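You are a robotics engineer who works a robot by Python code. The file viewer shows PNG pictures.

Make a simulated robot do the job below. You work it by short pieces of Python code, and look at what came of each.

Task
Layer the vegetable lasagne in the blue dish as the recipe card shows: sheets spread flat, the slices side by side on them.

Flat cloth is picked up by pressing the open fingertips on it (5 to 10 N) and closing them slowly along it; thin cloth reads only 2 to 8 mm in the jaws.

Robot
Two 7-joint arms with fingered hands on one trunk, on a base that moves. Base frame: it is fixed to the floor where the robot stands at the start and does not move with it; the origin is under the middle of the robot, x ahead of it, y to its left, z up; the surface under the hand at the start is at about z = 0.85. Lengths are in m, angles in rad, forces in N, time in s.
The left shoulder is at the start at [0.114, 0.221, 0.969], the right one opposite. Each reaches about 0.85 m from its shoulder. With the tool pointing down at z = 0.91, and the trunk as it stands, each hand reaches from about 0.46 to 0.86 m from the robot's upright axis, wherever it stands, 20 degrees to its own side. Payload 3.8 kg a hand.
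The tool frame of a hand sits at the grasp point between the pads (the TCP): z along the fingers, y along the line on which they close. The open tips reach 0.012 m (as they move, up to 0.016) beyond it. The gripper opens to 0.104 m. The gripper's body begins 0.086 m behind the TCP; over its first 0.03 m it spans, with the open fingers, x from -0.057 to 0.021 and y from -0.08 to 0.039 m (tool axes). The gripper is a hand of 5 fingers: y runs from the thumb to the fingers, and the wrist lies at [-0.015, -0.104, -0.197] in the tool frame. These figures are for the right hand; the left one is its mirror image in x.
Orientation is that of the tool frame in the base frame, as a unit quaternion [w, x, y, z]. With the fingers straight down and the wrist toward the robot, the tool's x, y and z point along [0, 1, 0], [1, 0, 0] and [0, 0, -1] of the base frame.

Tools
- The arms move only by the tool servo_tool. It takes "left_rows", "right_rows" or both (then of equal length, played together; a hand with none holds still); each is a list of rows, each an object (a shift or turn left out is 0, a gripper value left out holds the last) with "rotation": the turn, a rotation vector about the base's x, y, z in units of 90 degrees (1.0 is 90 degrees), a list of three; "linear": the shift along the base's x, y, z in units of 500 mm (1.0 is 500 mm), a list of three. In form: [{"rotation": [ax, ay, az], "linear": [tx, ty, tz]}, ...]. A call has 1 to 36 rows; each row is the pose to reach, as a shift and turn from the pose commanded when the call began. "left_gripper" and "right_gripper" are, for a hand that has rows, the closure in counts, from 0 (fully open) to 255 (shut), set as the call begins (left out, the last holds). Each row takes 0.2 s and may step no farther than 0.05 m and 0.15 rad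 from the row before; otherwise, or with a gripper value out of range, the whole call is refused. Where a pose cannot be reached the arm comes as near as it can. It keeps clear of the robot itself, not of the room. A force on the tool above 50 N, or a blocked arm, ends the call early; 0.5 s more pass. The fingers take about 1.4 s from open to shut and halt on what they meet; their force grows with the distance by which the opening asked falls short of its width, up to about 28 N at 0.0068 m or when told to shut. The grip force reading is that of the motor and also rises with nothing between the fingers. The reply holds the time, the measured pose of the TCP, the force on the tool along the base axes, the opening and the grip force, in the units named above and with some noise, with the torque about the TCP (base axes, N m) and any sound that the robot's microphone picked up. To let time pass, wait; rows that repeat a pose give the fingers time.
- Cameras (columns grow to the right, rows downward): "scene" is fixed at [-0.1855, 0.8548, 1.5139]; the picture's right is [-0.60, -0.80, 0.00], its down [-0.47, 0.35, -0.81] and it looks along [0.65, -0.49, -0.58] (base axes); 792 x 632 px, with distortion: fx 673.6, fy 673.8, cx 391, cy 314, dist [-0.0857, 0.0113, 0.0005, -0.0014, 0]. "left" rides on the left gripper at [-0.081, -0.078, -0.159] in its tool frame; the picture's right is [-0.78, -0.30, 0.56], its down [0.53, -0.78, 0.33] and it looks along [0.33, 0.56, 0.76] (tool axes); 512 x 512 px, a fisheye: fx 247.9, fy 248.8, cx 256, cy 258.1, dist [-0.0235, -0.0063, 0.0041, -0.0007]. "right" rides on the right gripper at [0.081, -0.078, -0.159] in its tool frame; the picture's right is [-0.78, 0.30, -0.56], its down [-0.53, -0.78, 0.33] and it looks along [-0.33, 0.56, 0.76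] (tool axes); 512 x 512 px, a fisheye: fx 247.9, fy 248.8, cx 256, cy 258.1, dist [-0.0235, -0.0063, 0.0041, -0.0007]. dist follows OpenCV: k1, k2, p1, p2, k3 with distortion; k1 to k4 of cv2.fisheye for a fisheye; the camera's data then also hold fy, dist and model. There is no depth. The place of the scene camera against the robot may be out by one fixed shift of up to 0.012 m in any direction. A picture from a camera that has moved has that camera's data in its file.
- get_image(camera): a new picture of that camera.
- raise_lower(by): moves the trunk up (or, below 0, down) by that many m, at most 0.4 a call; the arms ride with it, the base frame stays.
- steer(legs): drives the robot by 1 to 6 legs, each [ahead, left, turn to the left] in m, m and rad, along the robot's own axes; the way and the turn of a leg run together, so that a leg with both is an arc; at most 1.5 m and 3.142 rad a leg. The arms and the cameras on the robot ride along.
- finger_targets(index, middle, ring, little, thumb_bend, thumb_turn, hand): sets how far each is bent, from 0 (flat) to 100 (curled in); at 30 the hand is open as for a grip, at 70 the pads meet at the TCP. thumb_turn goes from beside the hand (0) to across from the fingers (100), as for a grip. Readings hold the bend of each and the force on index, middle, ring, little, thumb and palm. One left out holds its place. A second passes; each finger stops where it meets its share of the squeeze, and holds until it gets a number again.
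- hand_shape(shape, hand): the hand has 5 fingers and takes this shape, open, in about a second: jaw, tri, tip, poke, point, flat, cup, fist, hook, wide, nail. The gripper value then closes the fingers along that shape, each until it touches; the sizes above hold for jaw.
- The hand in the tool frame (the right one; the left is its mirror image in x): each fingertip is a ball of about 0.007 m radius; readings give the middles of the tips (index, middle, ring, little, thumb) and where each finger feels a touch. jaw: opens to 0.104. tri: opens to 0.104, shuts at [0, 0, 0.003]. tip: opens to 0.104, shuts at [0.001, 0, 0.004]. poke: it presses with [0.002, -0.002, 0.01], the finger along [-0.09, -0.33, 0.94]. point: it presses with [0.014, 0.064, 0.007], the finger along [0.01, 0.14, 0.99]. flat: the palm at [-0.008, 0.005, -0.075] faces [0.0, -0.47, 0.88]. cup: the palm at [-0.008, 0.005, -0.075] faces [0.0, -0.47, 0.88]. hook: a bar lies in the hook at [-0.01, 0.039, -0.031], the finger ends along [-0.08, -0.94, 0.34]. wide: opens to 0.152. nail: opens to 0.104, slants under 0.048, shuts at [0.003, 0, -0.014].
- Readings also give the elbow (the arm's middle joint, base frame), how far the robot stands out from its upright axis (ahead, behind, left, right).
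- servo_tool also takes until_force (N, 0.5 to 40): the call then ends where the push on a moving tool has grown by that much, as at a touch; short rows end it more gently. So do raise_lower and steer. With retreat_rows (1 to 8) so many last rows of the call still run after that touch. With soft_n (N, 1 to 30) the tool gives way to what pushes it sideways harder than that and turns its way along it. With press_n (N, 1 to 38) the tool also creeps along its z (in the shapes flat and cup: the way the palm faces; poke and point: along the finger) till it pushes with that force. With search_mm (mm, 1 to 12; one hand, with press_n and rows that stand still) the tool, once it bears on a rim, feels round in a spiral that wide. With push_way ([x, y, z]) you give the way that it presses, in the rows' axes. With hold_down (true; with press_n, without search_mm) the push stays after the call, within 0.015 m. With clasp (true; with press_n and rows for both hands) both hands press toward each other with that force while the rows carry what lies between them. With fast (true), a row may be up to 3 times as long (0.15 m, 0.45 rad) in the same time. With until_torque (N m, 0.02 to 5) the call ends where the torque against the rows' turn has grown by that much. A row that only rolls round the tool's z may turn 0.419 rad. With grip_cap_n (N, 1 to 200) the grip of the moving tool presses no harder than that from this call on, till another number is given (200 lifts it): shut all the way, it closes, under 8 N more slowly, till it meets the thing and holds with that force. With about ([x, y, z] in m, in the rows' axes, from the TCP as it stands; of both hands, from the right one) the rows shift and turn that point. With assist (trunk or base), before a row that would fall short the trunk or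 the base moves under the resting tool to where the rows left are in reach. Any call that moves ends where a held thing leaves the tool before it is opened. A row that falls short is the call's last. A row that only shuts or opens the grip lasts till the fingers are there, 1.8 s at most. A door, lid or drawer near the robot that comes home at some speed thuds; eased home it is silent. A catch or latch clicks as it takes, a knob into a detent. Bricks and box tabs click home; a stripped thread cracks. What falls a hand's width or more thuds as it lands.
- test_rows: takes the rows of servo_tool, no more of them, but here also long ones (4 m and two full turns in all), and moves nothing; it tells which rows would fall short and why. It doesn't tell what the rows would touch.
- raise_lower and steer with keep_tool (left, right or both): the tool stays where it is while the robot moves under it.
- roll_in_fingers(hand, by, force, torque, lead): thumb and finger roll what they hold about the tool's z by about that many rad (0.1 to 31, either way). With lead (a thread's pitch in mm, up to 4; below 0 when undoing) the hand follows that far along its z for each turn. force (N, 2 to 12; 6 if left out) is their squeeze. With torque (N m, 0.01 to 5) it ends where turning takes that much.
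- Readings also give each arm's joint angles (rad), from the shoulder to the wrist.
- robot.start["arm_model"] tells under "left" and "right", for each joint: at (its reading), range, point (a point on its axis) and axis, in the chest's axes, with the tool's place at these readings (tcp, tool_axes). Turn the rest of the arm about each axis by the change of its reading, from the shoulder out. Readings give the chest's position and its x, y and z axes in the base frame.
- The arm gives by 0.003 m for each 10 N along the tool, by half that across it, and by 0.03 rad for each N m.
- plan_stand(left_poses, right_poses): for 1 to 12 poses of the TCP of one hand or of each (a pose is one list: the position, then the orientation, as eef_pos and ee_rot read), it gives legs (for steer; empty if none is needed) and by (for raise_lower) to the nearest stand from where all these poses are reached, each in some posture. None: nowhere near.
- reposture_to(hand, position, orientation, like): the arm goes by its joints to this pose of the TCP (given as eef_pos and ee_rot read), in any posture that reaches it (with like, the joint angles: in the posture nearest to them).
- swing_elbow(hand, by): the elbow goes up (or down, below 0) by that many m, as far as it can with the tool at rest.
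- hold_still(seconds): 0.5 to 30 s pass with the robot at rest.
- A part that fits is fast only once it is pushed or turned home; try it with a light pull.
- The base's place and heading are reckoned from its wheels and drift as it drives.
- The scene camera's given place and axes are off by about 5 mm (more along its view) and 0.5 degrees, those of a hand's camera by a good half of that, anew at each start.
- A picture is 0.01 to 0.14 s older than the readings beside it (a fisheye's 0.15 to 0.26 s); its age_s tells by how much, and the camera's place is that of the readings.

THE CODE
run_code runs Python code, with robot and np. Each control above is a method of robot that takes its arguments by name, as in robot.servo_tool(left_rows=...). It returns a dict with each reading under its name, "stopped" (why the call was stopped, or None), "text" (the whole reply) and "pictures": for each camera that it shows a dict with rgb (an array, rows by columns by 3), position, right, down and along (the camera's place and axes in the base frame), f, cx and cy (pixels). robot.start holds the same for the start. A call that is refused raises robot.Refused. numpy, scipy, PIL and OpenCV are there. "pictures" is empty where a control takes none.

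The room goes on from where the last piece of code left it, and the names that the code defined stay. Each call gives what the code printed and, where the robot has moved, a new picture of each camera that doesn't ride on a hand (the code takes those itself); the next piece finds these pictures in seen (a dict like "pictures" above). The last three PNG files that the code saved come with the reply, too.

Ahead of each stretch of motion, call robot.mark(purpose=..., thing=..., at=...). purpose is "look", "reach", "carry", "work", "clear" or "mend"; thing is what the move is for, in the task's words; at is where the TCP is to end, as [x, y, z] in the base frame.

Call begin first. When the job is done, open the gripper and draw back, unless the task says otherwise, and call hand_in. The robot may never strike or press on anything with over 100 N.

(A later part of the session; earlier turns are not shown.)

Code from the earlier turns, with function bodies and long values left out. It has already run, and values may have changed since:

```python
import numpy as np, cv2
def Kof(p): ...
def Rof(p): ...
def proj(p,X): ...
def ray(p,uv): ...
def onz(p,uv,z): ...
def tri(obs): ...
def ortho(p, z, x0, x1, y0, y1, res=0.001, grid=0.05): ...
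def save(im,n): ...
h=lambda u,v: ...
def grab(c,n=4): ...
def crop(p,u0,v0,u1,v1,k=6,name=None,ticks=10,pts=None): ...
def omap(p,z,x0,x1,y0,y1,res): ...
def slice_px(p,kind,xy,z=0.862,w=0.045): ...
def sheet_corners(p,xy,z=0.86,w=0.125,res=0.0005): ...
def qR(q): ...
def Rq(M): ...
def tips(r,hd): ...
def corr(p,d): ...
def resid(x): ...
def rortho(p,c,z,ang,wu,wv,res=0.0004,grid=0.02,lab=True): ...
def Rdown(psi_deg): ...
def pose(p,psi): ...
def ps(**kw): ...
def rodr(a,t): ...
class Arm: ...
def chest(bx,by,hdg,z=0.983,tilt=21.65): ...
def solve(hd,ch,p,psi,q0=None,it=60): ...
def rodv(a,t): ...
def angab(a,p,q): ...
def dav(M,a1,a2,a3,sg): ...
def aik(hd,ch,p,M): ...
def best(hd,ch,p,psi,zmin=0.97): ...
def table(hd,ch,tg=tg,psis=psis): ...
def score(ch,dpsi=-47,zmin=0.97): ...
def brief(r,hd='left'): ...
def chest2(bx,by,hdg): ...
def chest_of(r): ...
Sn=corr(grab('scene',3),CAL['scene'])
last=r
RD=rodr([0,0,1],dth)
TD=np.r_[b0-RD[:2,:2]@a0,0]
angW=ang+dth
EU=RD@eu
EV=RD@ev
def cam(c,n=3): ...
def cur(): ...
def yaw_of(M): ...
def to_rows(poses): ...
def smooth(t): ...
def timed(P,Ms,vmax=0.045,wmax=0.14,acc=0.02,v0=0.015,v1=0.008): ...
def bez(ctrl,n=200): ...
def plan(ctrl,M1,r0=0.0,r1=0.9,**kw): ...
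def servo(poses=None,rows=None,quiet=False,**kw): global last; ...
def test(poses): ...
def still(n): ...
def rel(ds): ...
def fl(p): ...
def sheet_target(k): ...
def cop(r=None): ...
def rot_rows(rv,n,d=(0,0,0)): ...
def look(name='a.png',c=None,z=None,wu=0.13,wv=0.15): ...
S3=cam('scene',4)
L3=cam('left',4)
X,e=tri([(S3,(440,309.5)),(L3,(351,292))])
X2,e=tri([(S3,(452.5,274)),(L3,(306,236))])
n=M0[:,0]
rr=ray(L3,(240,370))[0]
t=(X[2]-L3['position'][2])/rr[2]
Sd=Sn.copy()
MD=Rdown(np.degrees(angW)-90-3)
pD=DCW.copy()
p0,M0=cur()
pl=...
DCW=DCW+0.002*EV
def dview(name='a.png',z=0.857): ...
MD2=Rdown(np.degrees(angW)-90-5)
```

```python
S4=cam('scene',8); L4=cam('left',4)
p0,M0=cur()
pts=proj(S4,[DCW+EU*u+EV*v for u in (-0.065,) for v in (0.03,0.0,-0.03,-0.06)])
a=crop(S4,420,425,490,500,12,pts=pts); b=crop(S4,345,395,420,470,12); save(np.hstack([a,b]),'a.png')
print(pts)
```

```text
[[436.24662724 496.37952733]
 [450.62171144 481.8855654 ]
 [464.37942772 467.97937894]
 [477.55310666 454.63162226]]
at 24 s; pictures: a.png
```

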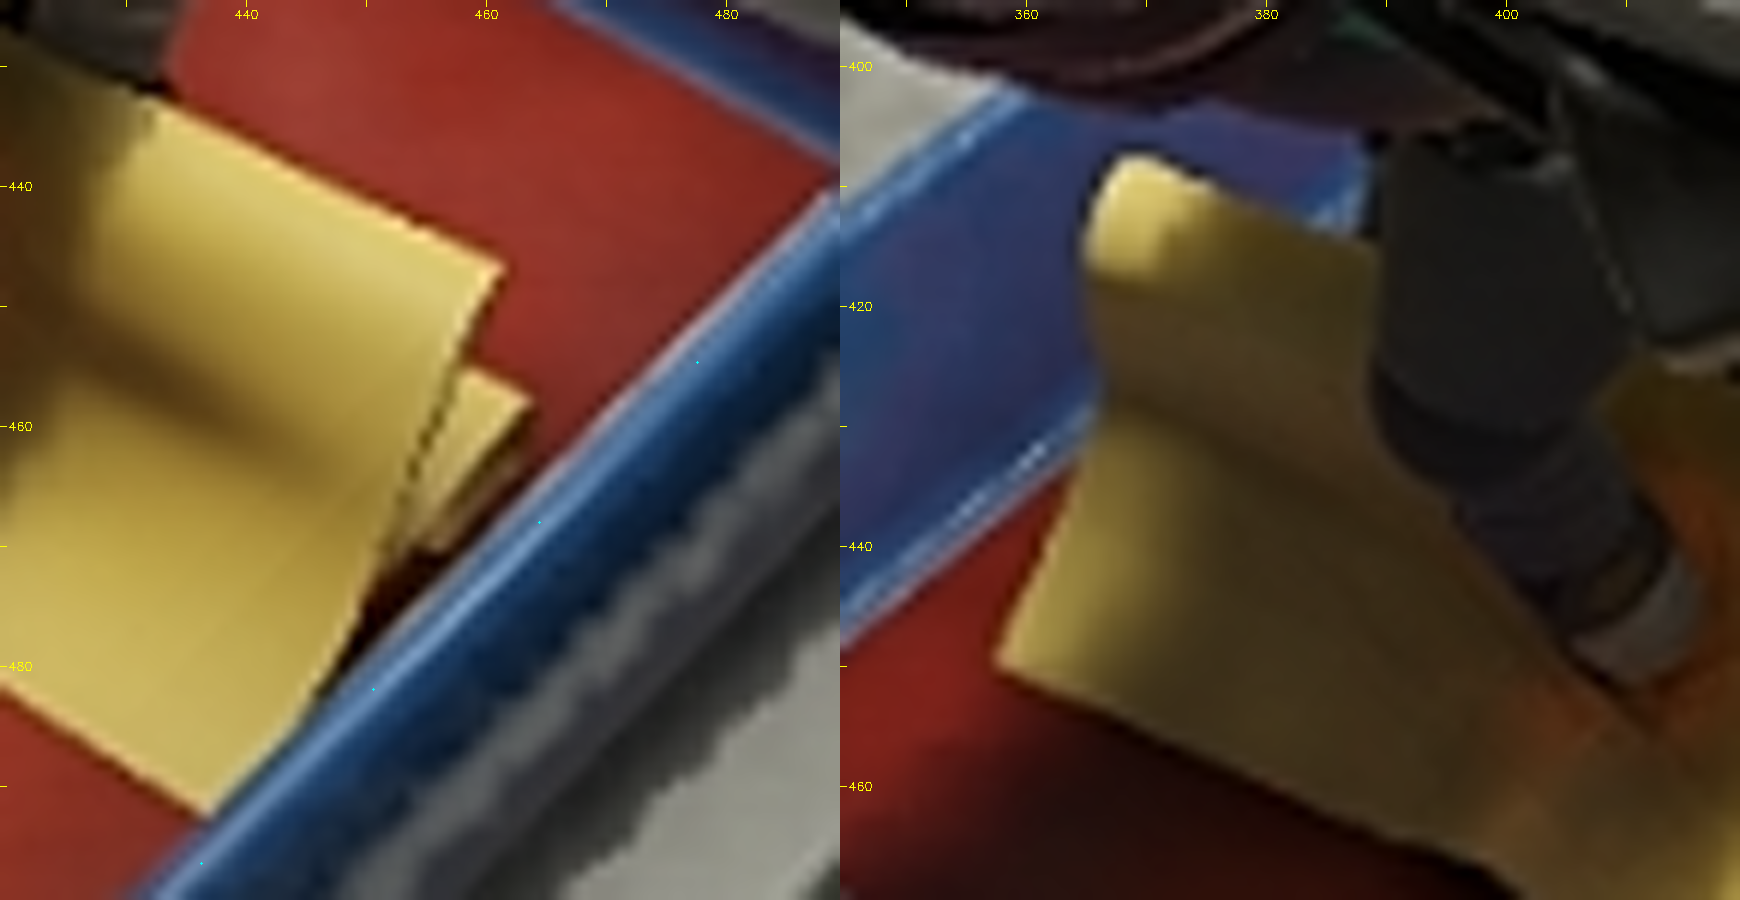

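```python
servo(plan([[DCW[0],DCW[1],0.8725]],Rdown(np.degrees(angW)-90-4),vmax=0.007,v0=0.007,v1=0.004)); cop()
_,_,i1=dview(None)
robot.mark(purpose='work',thing='pasta sheet',at=fl([DCW[0],DCW[1],0.869]))
servo(rows=[{'linear':[0,0,-0.002/0.5],'rotation':[0,0,a/90]} for a in (0.4,0.8,1.2,1.6)],press_n=2,left_gripper=130); cop()
_,_,i2=dview(None); save(np.vstack([i1,i2]),'a.png')
```

```text
t 25.4 stop None pos [0.277, 0.4668, 0.8742] F [0.0, -0.5, 0.9] w 0.0045 gf 12.0 ff [0.0, 0.1, 0.0, 0.0, 0.0, 0.0] elbow [-0.0134, 0.4244, 1.1017] q [-0.981, -0.007, 1.19, 2.066, 1.534, -1.698, -1.791]
   >> ["left joints allow a turn about the tool's z of: [1.92, -0.698]"]
   F tool [-0.1  0.5 -0.9] T tool [ 0.01  0.01 -0.  ] cop y -0.009 x 0.013 tilt [-0.006 -0.004] tips [[-0.0072, 0.0092, 0.0033], [0.0108, 0.0087, 0.0023], [0.0266, 0.0045, -0.0004], [0.0439, 0.0068, -0.0125], [-0.0026, -0.0064, 0.0011]] tipz [0.8639 0.8648 0.8674 0.8794 0.8661]
t 26.5 stop None pos [0.2779, 0.4679, 0.8716] F [0.2, -0.3, -0.5] w 0.049 gf 0.1 ff [0.0, 0.0, 0.0, 0.0, 0.0, 0.0] elbow [-0.0169, 0.4212, 1.0958] q [-0.976, -0.016, 1.19, 2.065, 1.529, -1.686, -1.778]
   >> ["left joints allow a turn about the tool's z of: [1.92, -0.524]"]
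   F tool [0.1 0.3 0.5] T tool [0.01 0.   0.01]  tilt [-0.005 -0.007] tips [[-0.0057, 0.032, 0.0045], [0.011, 0.0334, 0.004], [0.0288, 0.0331, 0.0003], [0.0438, 0.0353, -0.0119], [0.0001, -0.0333, 0.0024]] tipz [0.8599 0.8603 0.8639 0.876  0.8624]
at 27 s; pictures: scene, a.png
```

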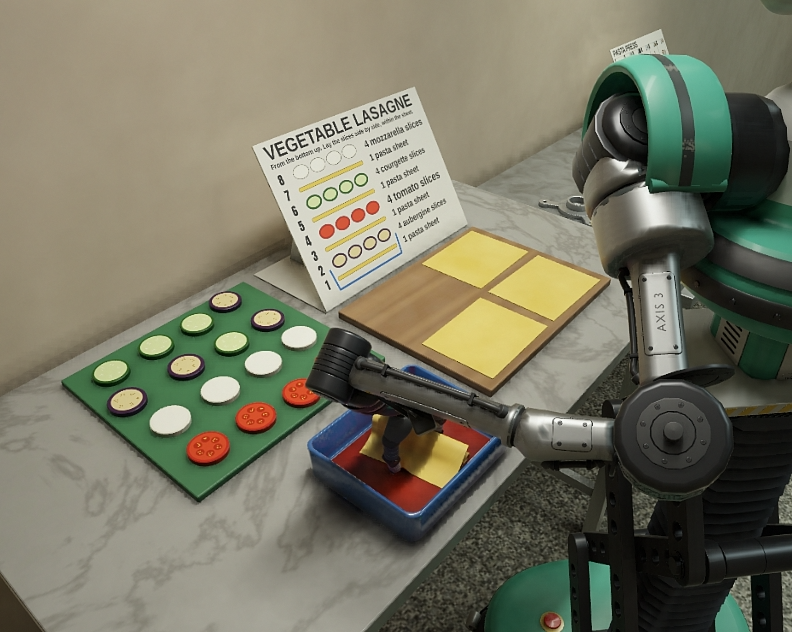

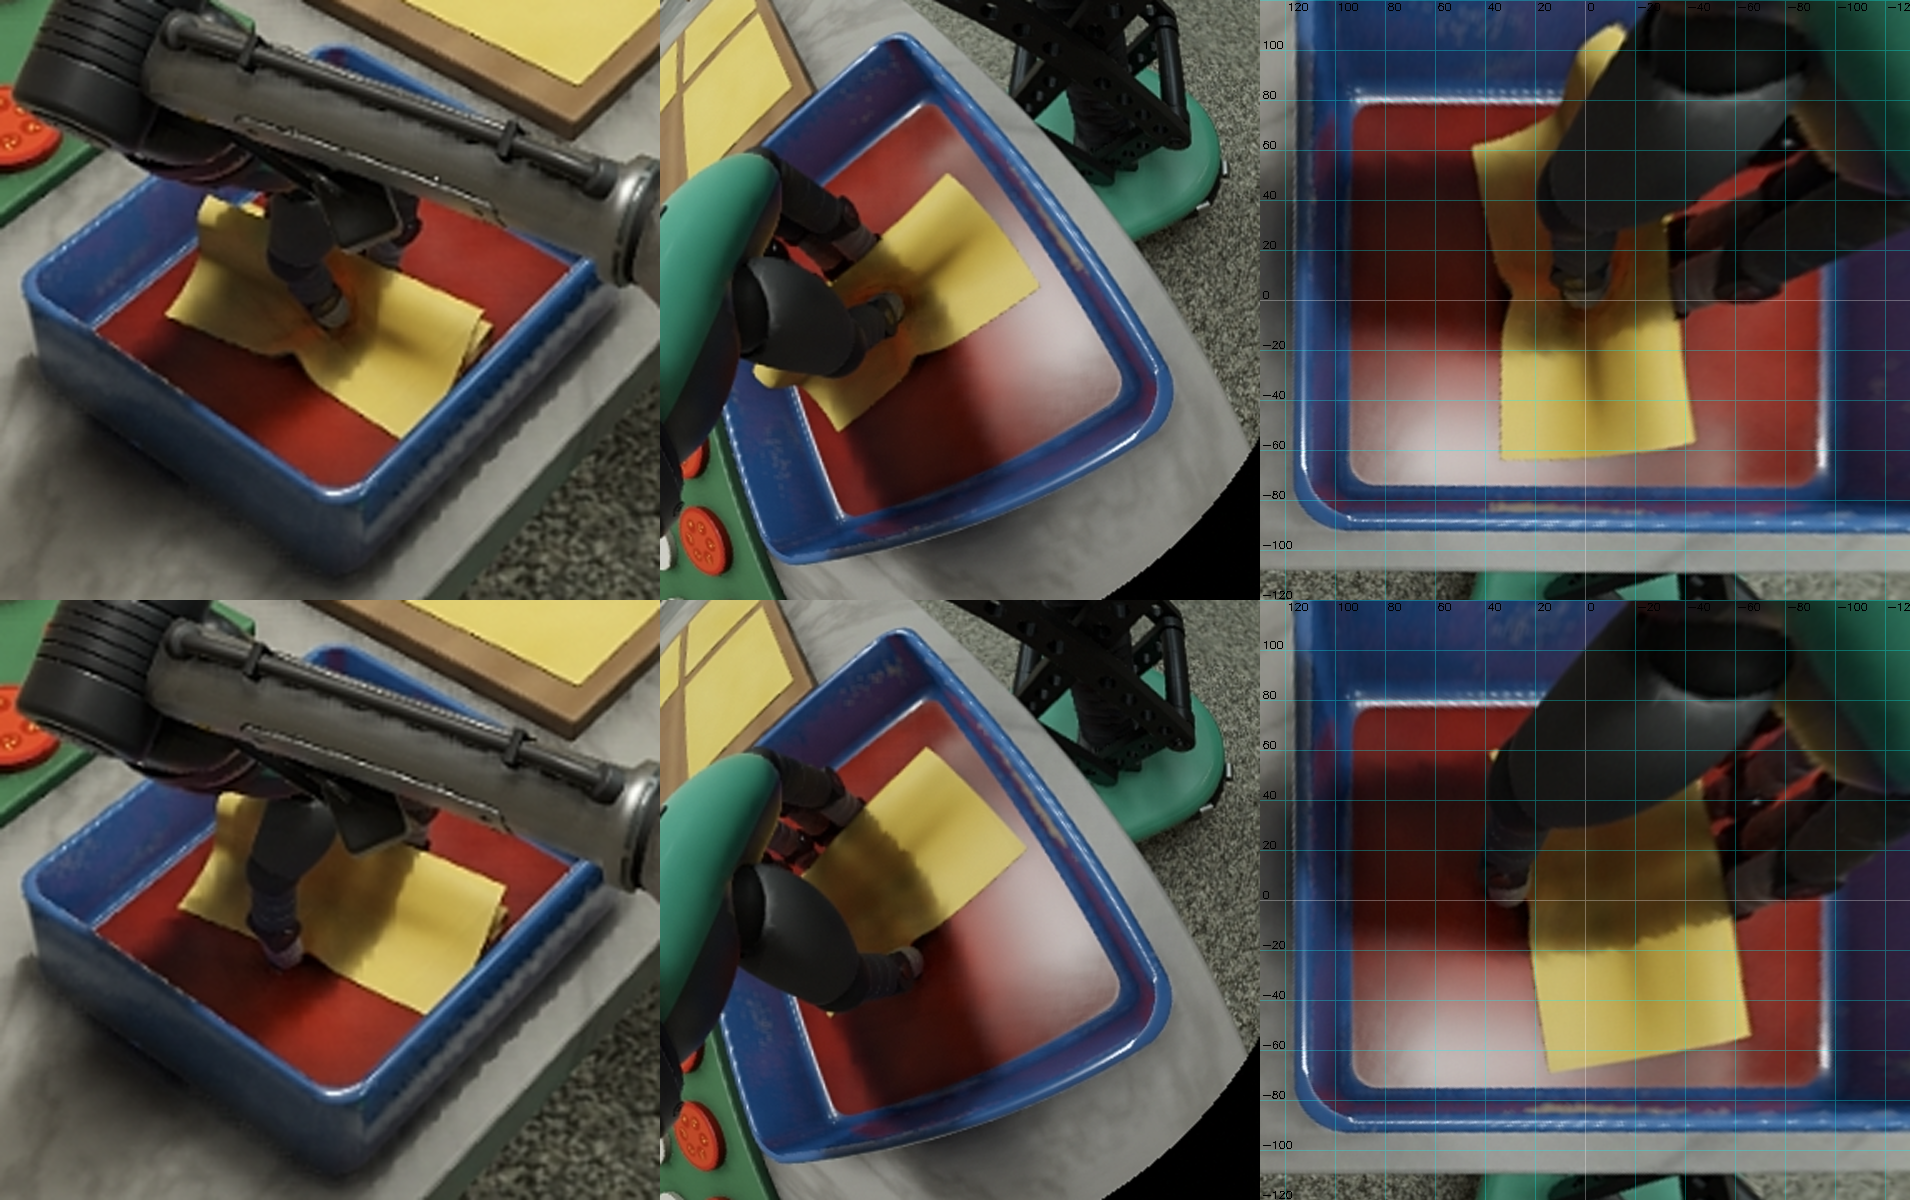

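```python
S4=cam('scene',8); L4=cam('left',4)
a=crop(S4,345,395,495,500,7,pts=proj(S4,tips(last,'left'))); b=crop(L4,180,190,380,401,3.5 if 0 else 4,pts=proj(L4,tips(last,'left'))); save(np.hstack([a,b[:735]]),'a.png')
def uvz(X): X=np.atleast_2d(X); return np.c_[(X-DCW)@EU,(X-DCW)@EV,X[:,2]].round(4)
print(uvz(tips(last,'left')))
```

```text
[[-0.0066 -0.0309  0.8669]
 [ 0.01   -0.0331  0.8673]
 [ 0.0278 -0.0336  0.8709]
 [ 0.0428 -0.0366  0.883 ]
 [ 0.0023  0.0341  0.8694]]
at 27 s; pictures: a.png
```

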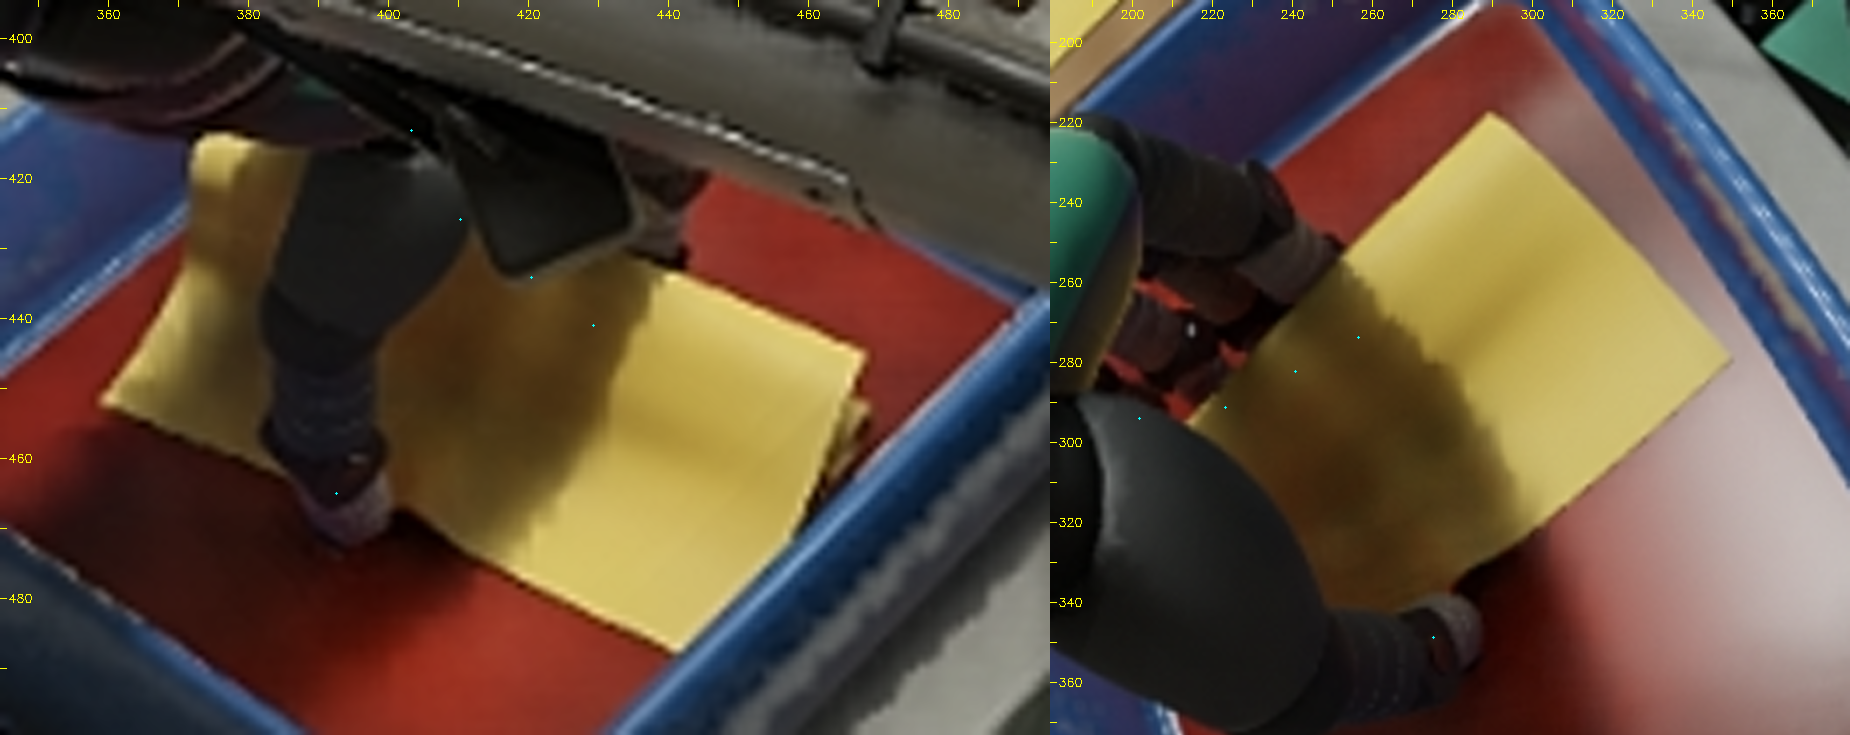

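```python
def Rtilt(psi,t): M=Rdown(psi); return rodr(M[:,0],-t)@M    # t>0: thumb lower
PSD=np.degrees(angW)-90
robot.mark(purpose='mend',thing='pasta sheet',at=fl([DCW[0],DCW[1],0.869]))
p0,M0=cur()
servo([(p0+[0,0,0.010],Rtilt(PSD-1,0.015))],quiet=True)
c=DCW-0.012*EV
servo([(np.r_[(DCW-0.006*EV)[:2],0.882],Rtilt(PSD,0.03)),(np.r_[c[:2],0.882],Rtilt(PSD,0.035)),(np.r_[c[:2],0.882],Rtilt(PSD,0.035))],left_gripper=220); cop()
_,_,i1=dview(None)
servo(rows=rel([[0,0,-0.005],[0,0,-0.009],[0,0,-0.011],[0,0,-0.011],[0,0,-0.011],[0,0,-0.011]]),press_n=5); cop(); print(last.get('left_mean force'))
_,_,i2=dview(None); save(np.vstack([i1,i2]),'a.png'); print(uvz(tips(last,'left')))
```

```text
>> ["left joints allow a turn about the tool's z of: [1.745, -0.524]"]
t 28.3 stop None pos [0.2808, 0.4555, 0.8814] F [-0.8, 0.1, -1.1] w 0.0195 gf 5.1 ff [0.0, 0.0, 0.0, 0.1, 0.0, 0.0] elbow [-0.0248, 0.4234, 1.1105] q [-1.03, -0.028, 1.178, 2.108, 1.606, -1.623, -1.733]
   >> ["left joints allow a turn about the tool's z of: [1.92, -0.524]"]
   F tool [-0.8 -0.3  1.1] T tool [-0.03  0.02  0.  ] cop y -0.024 x -0.023 tilt [0.005 0.029] tips [[-0.0061, 0.0129, 0.0034], [0.011, 0.0159, 0.0035], [0.0277, 0.0127, 0.0006], [0.0432, 0.0153, -0.012], [-0.0007, -0.0126, 0.0006]] tipz [0.8713 0.8714 0.8743 0.887  0.8734]
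t 30.4 stop None pos [0.2804, 0.4548, 0.8693] F [-0.5, 0.0, 6.4] w 0.0156 gf 0.1 ff [0.1, 0.1, 0.0, 0.1, 0.0, 0.0] elbow [-0.0225, 0.4196, 1.1077] q [-1.016, -0.023, 1.154, 2.079, 1.585, -1.611, -1.749]
   >> ["left joints allow a turn about the tool's z of: [2.094, -0.524]"]
   F tool [-0.5  0.1 -6.4] T tool [ 0.1   0.   -0.02] cop y -0.016 x 0.000 tilt [0.001 0.03 ] tips [[-0.0057, 0.0141, 0.0042], [0.0113, 0.0137, 0.0026], [0.0279, 0.0154, 0.0015], [0.0436, 0.0167, -0.0113], [0.0, -0.015, 0.0026]] tipz [0.8585 0.8601 0.8613 0.8741 0.8592]
[-0.44, 0.79, 7.06]
[[-5.500e-03 -2.670e-02  8.655e-01]
 [ 1.150e-02 -2.630e-02  8.671e-01]
 [ 2.800e-02 -2.800e-02  8.683e-01]
 [ 4.370e-02 -2.890e-02  8.811e-01]
 [ 2.000e-04  2.400e-03  8.662e-01]]
at 30 s; pictures: scene, a.png
```

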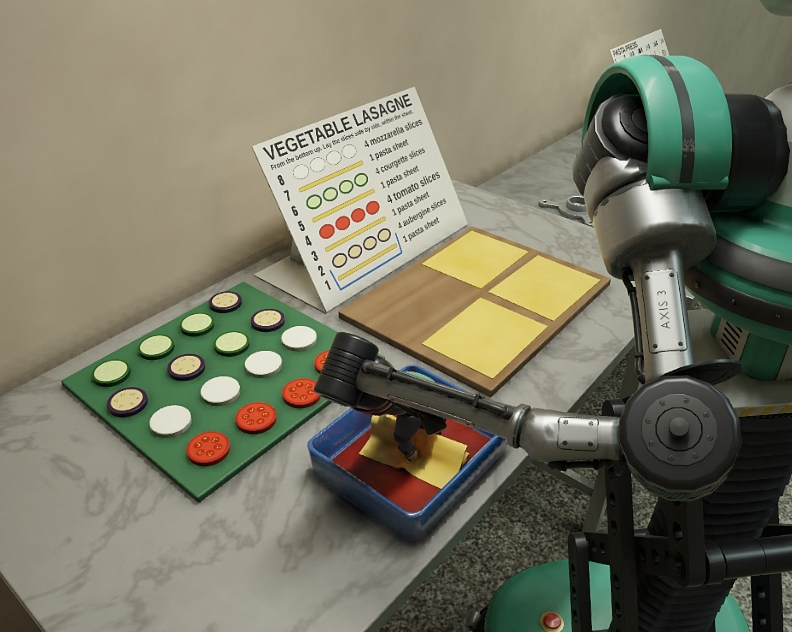

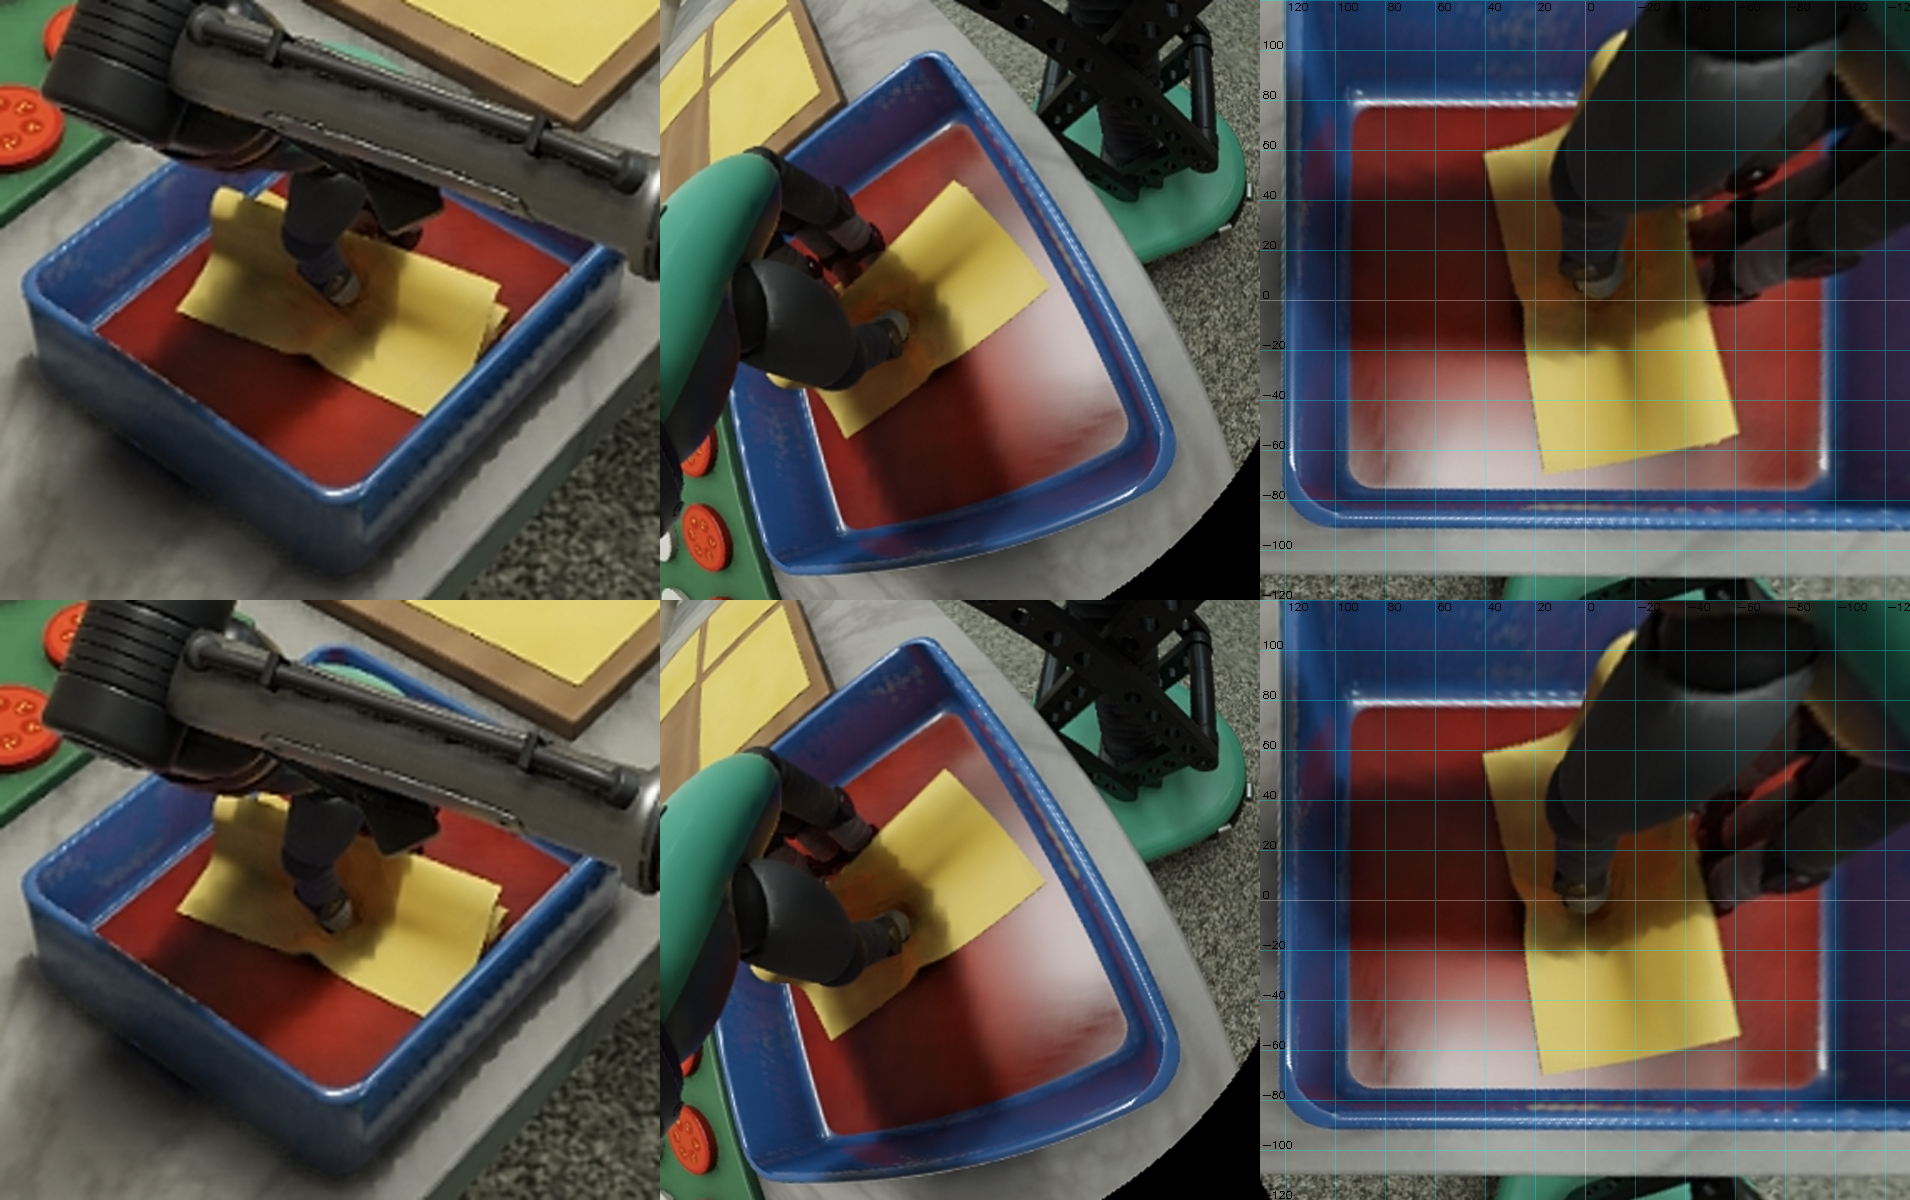

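```python
robot.mark(purpose='work',thing='pasta sheet',at=fl([DCW[0],DCW[1],0.869]))
xa=Rdown(PSD)[:,0]
servo(rows=[{'linear':fl(EV*0.012*f/0.5),'rotation':fl(xa*0.012*f/(np.pi/2))} for f in (0.5,1,1,1)],press_n=4,left_gripper=130); cop(); print(last.get('left_mean force'))
dview('a.png'); print(uvz(tips(last,'left')))
```

```text
t 31.7 stop None pos [0.2782, 0.4668, 0.8674] F [-0.2, 0.9, 1.9] w 0.0397 gf 6.2 ff [0.1, 0.1, 0.0, 0.1, 0.1, 0.1] elbow [-0.0217, 0.4242, 1.1098] q [-1.021, -0.017, 1.168, 2.051, 1.588, -1.614, -1.777]
   >> ["left joints allow a turn about the tool's z of: [1.92, -0.698]"]
   F tool [ 0.  -0.9 -1.9] T tool [ 0.05 -0.03  0.01] cop y -0.025 x -0.016 tilt [0.007 0.025] tips [[-0.005, 0.0238, 0.0025], [0.0113, 0.0268, 0.0026], [0.027, 0.0261, 0.0014], [0.0428, 0.0281, -0.0127], [-0.0012, -0.0203, 0.0004]] tipz [0.8585 0.8586 0.8598 0.8741 0.8595]
[-0.38, 0.49, 3.49]
[[-4.300e-03 -2.420e-02  8.655e-01]
 [ 1.200e-02 -2.720e-02  8.656e-01]
 [ 2.770e-02 -2.650e-02  8.668e-01]
 [ 4.340e-02 -2.810e-02  8.811e-01]
 [-5.000e-04  1.990e-02  8.665e-01]]
at 32 s; pictures: scene, a.png
```

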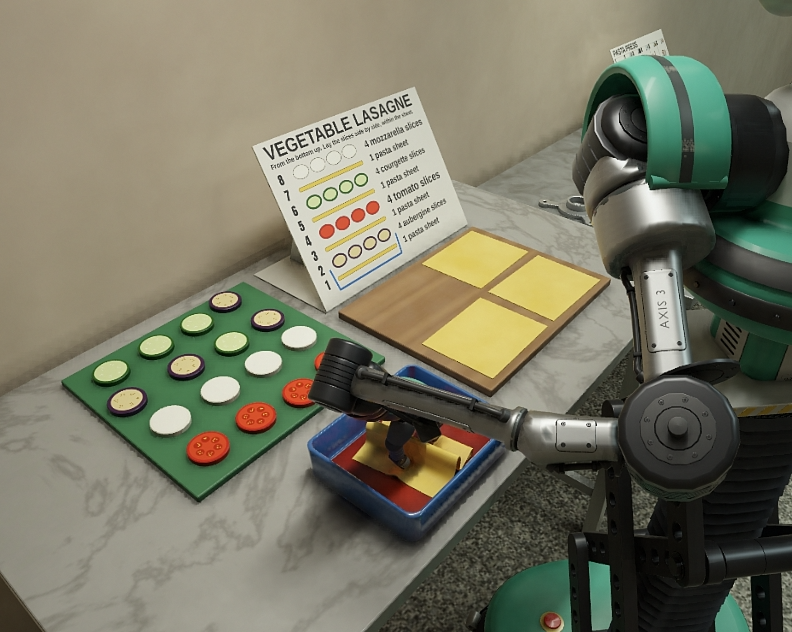

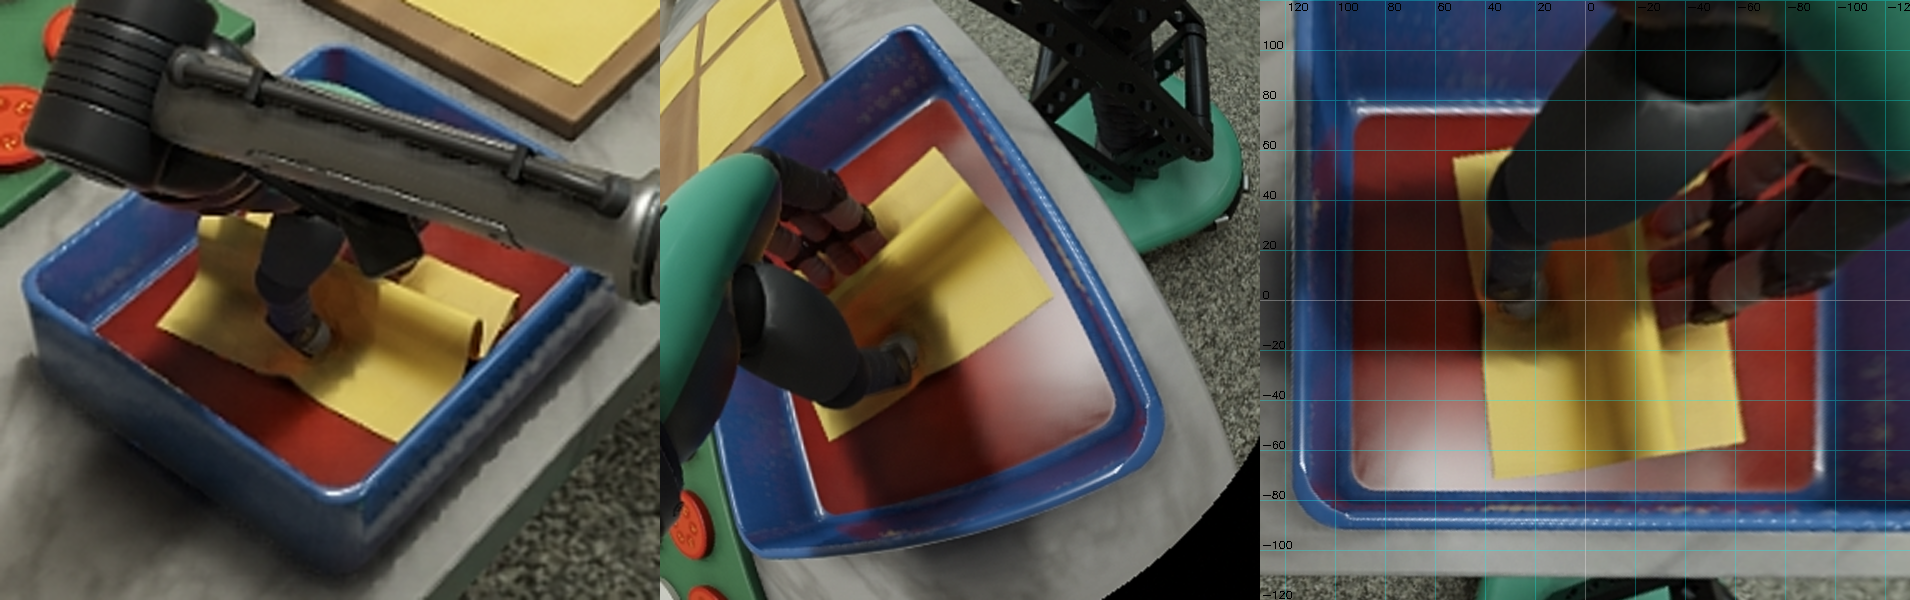

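```python
servo(rows=[{'linear':fl(EV*0.002*f/0.5),'rotation':fl(xa*0.006*f/(np.pi/2))} for f in (0.5,1,1,1,1)],press_n=2.5,left_gripper=0); cop(); print(last.get('left_mean force'))
dview('a.png'); print(uvz(tips(last,'left')))
```

```text
t 33.5 stop None pos [0.2769, 0.4698, 0.8676] F [-0.9, 0.2, 0.7] w 0.104 gf 0.1 ff [0.1, 0.0, 0.1, 0.0, 0.0, 0.0] elbow [-0.0201, 0.4296, 1.1071] q [-1.023, -0.01, 1.168, 2.046, 1.585, -1.614, -1.775]
   >> ["left joints allow a turn about the tool's z of: [1.92, -0.698]"]
   F tool [-0.8 -0.4 -0.7] T tool [ 0.   -0.01  0.03]  tilt [0.002 0.016] tips [[-0.006, 0.0589, 0.0035], [0.0116, 0.0607, 0.0047], [0.0289, 0.0595, 0.0003], [0.0442, 0.056, -0.0191], [-0.0003, -0.0599, 0.0018]] tipz [0.858  0.8569 0.8613 0.8807 0.8578]
[-0.4, -0.12, 0.53]
[[-6.000e-03 -5.610e-02  8.650e-01]
 [ 1.160e-02 -5.790e-02  8.639e-01]
 [ 2.890e-02 -5.660e-02  8.683e-01]
 [ 4.420e-02 -5.280e-02  8.877e-01]
 [-2.000e-04  6.270e-02  8.648e-01]]
at 33 s; pictures: scene, a.png
```

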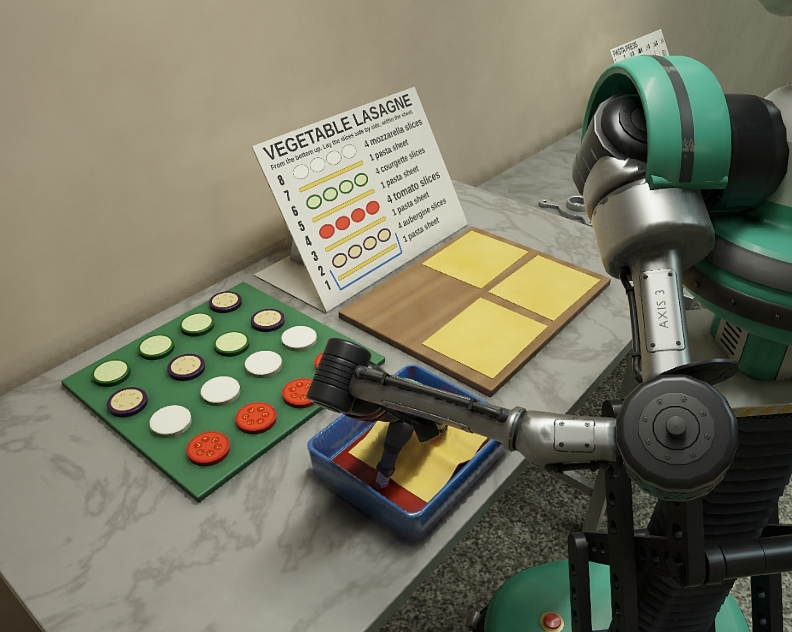

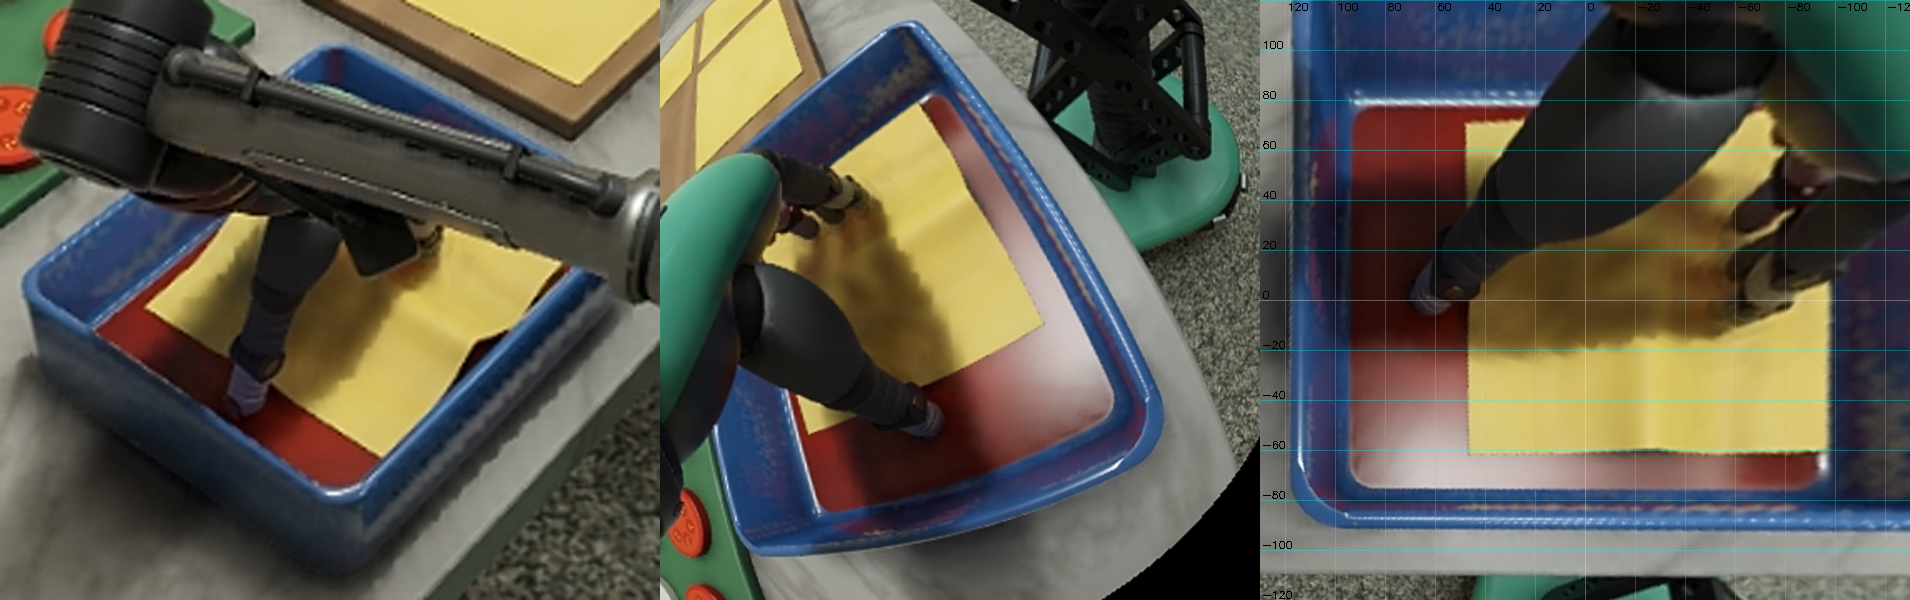

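```python
robot.mark(purpose='mend',thing='pasta sheet',at=fl(np.r_[(DCW+0.034*EV)[:2],0.869]))
p0,M0=cur()
servo([(p0+[0,0,0.012],Rtilt(PSD,0.04))],quiet=True)
c=DCW-0.004*EV+0.004*EU
servo([(np.r_[c[:2],0.882],Rtilt(PSD,0.10)),(np.r_[c[:2],0.882],Rtilt(PSD,0.14)),(np.r_[c[:2],0.881],Rtilt(PSD,0.14)),(np.r_[c[:2],0.877],Rtilt(PSD,0.14))],left_gripper=135); cop()
_,_,i1=dview(None);print(uvz(tips(last,'left')))
save(i1,'a.png')
```

```text
>> ["left joints allow a turn about the tool's z of: [1.92, -0.698]"]
t 35.3 stop None pos [0.2836, 0.463, 0.8774] F [-0.1, 1.2, -1.0] w 0.0506 gf 0.0 ff [0.1, 0.0, 0.1, 0.0, 0.0, 0.1] elbow [-0.0128, 0.4315, 1.1034] q [-0.993, 0.019, 1.19, 1.97, 1.703, -1.674, -1.791]
   >> ["left joints allow a turn about the tool's z of: [1.745, -0.698]"]
   F tool [ 0.2 -1.3  0.8] T tool [ 0.03 -0.02 -0.01] cop y 0.032 x 0.028 tilt [-0.007  0.146] tips [[-0.0054, 0.0323, 0.0042], [0.0102, 0.0332, 0.0038], [0.0273, 0.0322, 0.0008], [0.0433, 0.0346, -0.0121], [0.0, -0.0323, 0.0023]] tipz [0.871  0.8714 0.8741 0.8871 0.8634]
[[-2.000e-04 -3.780e-02  8.780e-01]
 [ 1.540e-02 -3.860e-02  8.784e-01]
 [ 3.250e-02 -3.710e-02  8.811e-01]
 [ 4.860e-02 -3.760e-02  8.941e-01]
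 [ 4.900e-03  2.640e-02  8.704e-01]]
at 35 s; pictures: scene, a.png
```

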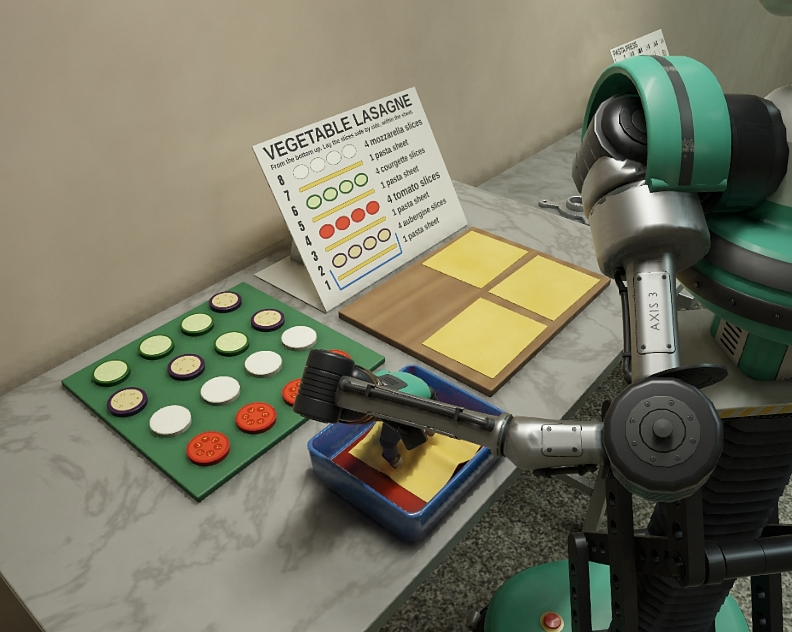

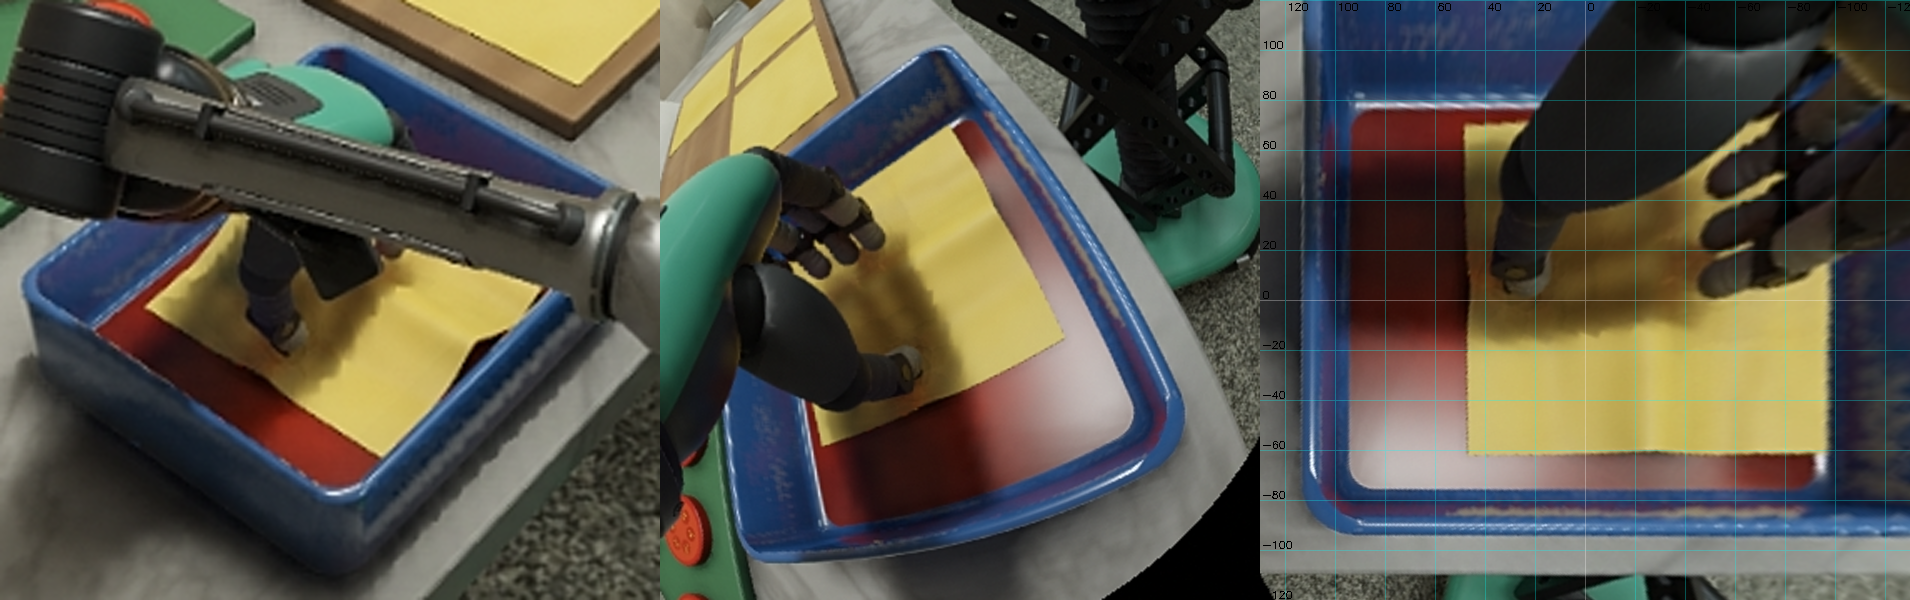

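```python
servo(rows=rel([[0,0,-0.003]]+[[0,0,-0.005]]*3),press_n=3,push_way=[0,0,-1]); cop(); print(last.get('left_mean force'))
d=EV*0.038-EU*0.003
servo(rows=rel([d*f for f in (0.15,0.35,0.55,0.75,0.9,1,1)]),press_n=3,push_way=[0,0,-1]); cop(); print(last.get('left_mean force'))
dview('a.png');print(uvz(tips(last,'left')))
```

```text
t 36.6 stop None pos [0.2832, 0.4631, 0.8723] F [-0.8, -0.6, 5.2] w 0.0481 gf 0.1 ff [0.1, 0.0, 0.0, 0.0, 0.0, 0.1] elbow [-0.0141, 0.4306, 1.1011] q [-0.991, 0.016, 1.183, 1.969, 1.693, -1.667, -1.796]
   >> ["left joints allow a turn about the tool's z of: [1.745, -0.698]"]
   F tool [-0.9  1.1 -5.1] T tool [ 0.14  0.   -0.01] cop y -0.028 x 0.001 tilt [-0.004  0.14 ] tips [[-0.0066, 0.0312, 0.0036], [0.0107, 0.0311, 0.0041], [0.0273, 0.0322, 0.0008], [0.0433, 0.0346, -0.0121], [0.0, -0.0323, 0.0023]] tipz [0.8661 0.8656 0.8689 0.882  0.8585]
[-0.06, 0.39, 5.27]
t 38.2 stop None pos [0.2722, 0.4979, 0.8732] F [-0.4, -1.0, 3.0] w 0.0488 gf 0.1 ff [0.1, 0.0, 0.0, 0.0, 0.0, 0.0] elbow [-0.0072, 0.4408, 1.1074] q [-1.005, 0.059, 1.23, 1.848, 1.73, -1.712, -1.876]
   >> ["left joints allow a turn about the tool's z of: [1.571, -0.873]"]
   F tool [-0.6  1.3 -2.8] T tool [ 0.13 -0.01  0.02] cop y -0.044 x -0.005 tilt [-0.002  0.142] tips [[-0.0066, 0.0312, 0.0036], [0.0107, 0.0311, 0.0041], [0.0273, 0.0322, 0.0008], [0.0433, 0.0346, -0.0121], [-0.0003, -0.0328, 0.0028]] tipz [0.8671 0.8665 0.8699 0.883  0.8588]
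None
[[-4.700e-03 -1.000e-04  8.741e-01]
 [ 1.260e-02  0.000e+00  8.735e-01]
 [ 2.920e-02 -5.000e-04  8.769e-01]
 [ 4.520e-02 -1.000e-03  8.900e-01]
 [ 1.200e-03  6.340e-02  8.658e-01]]
at 38 s; pictures: scene, a.png
```

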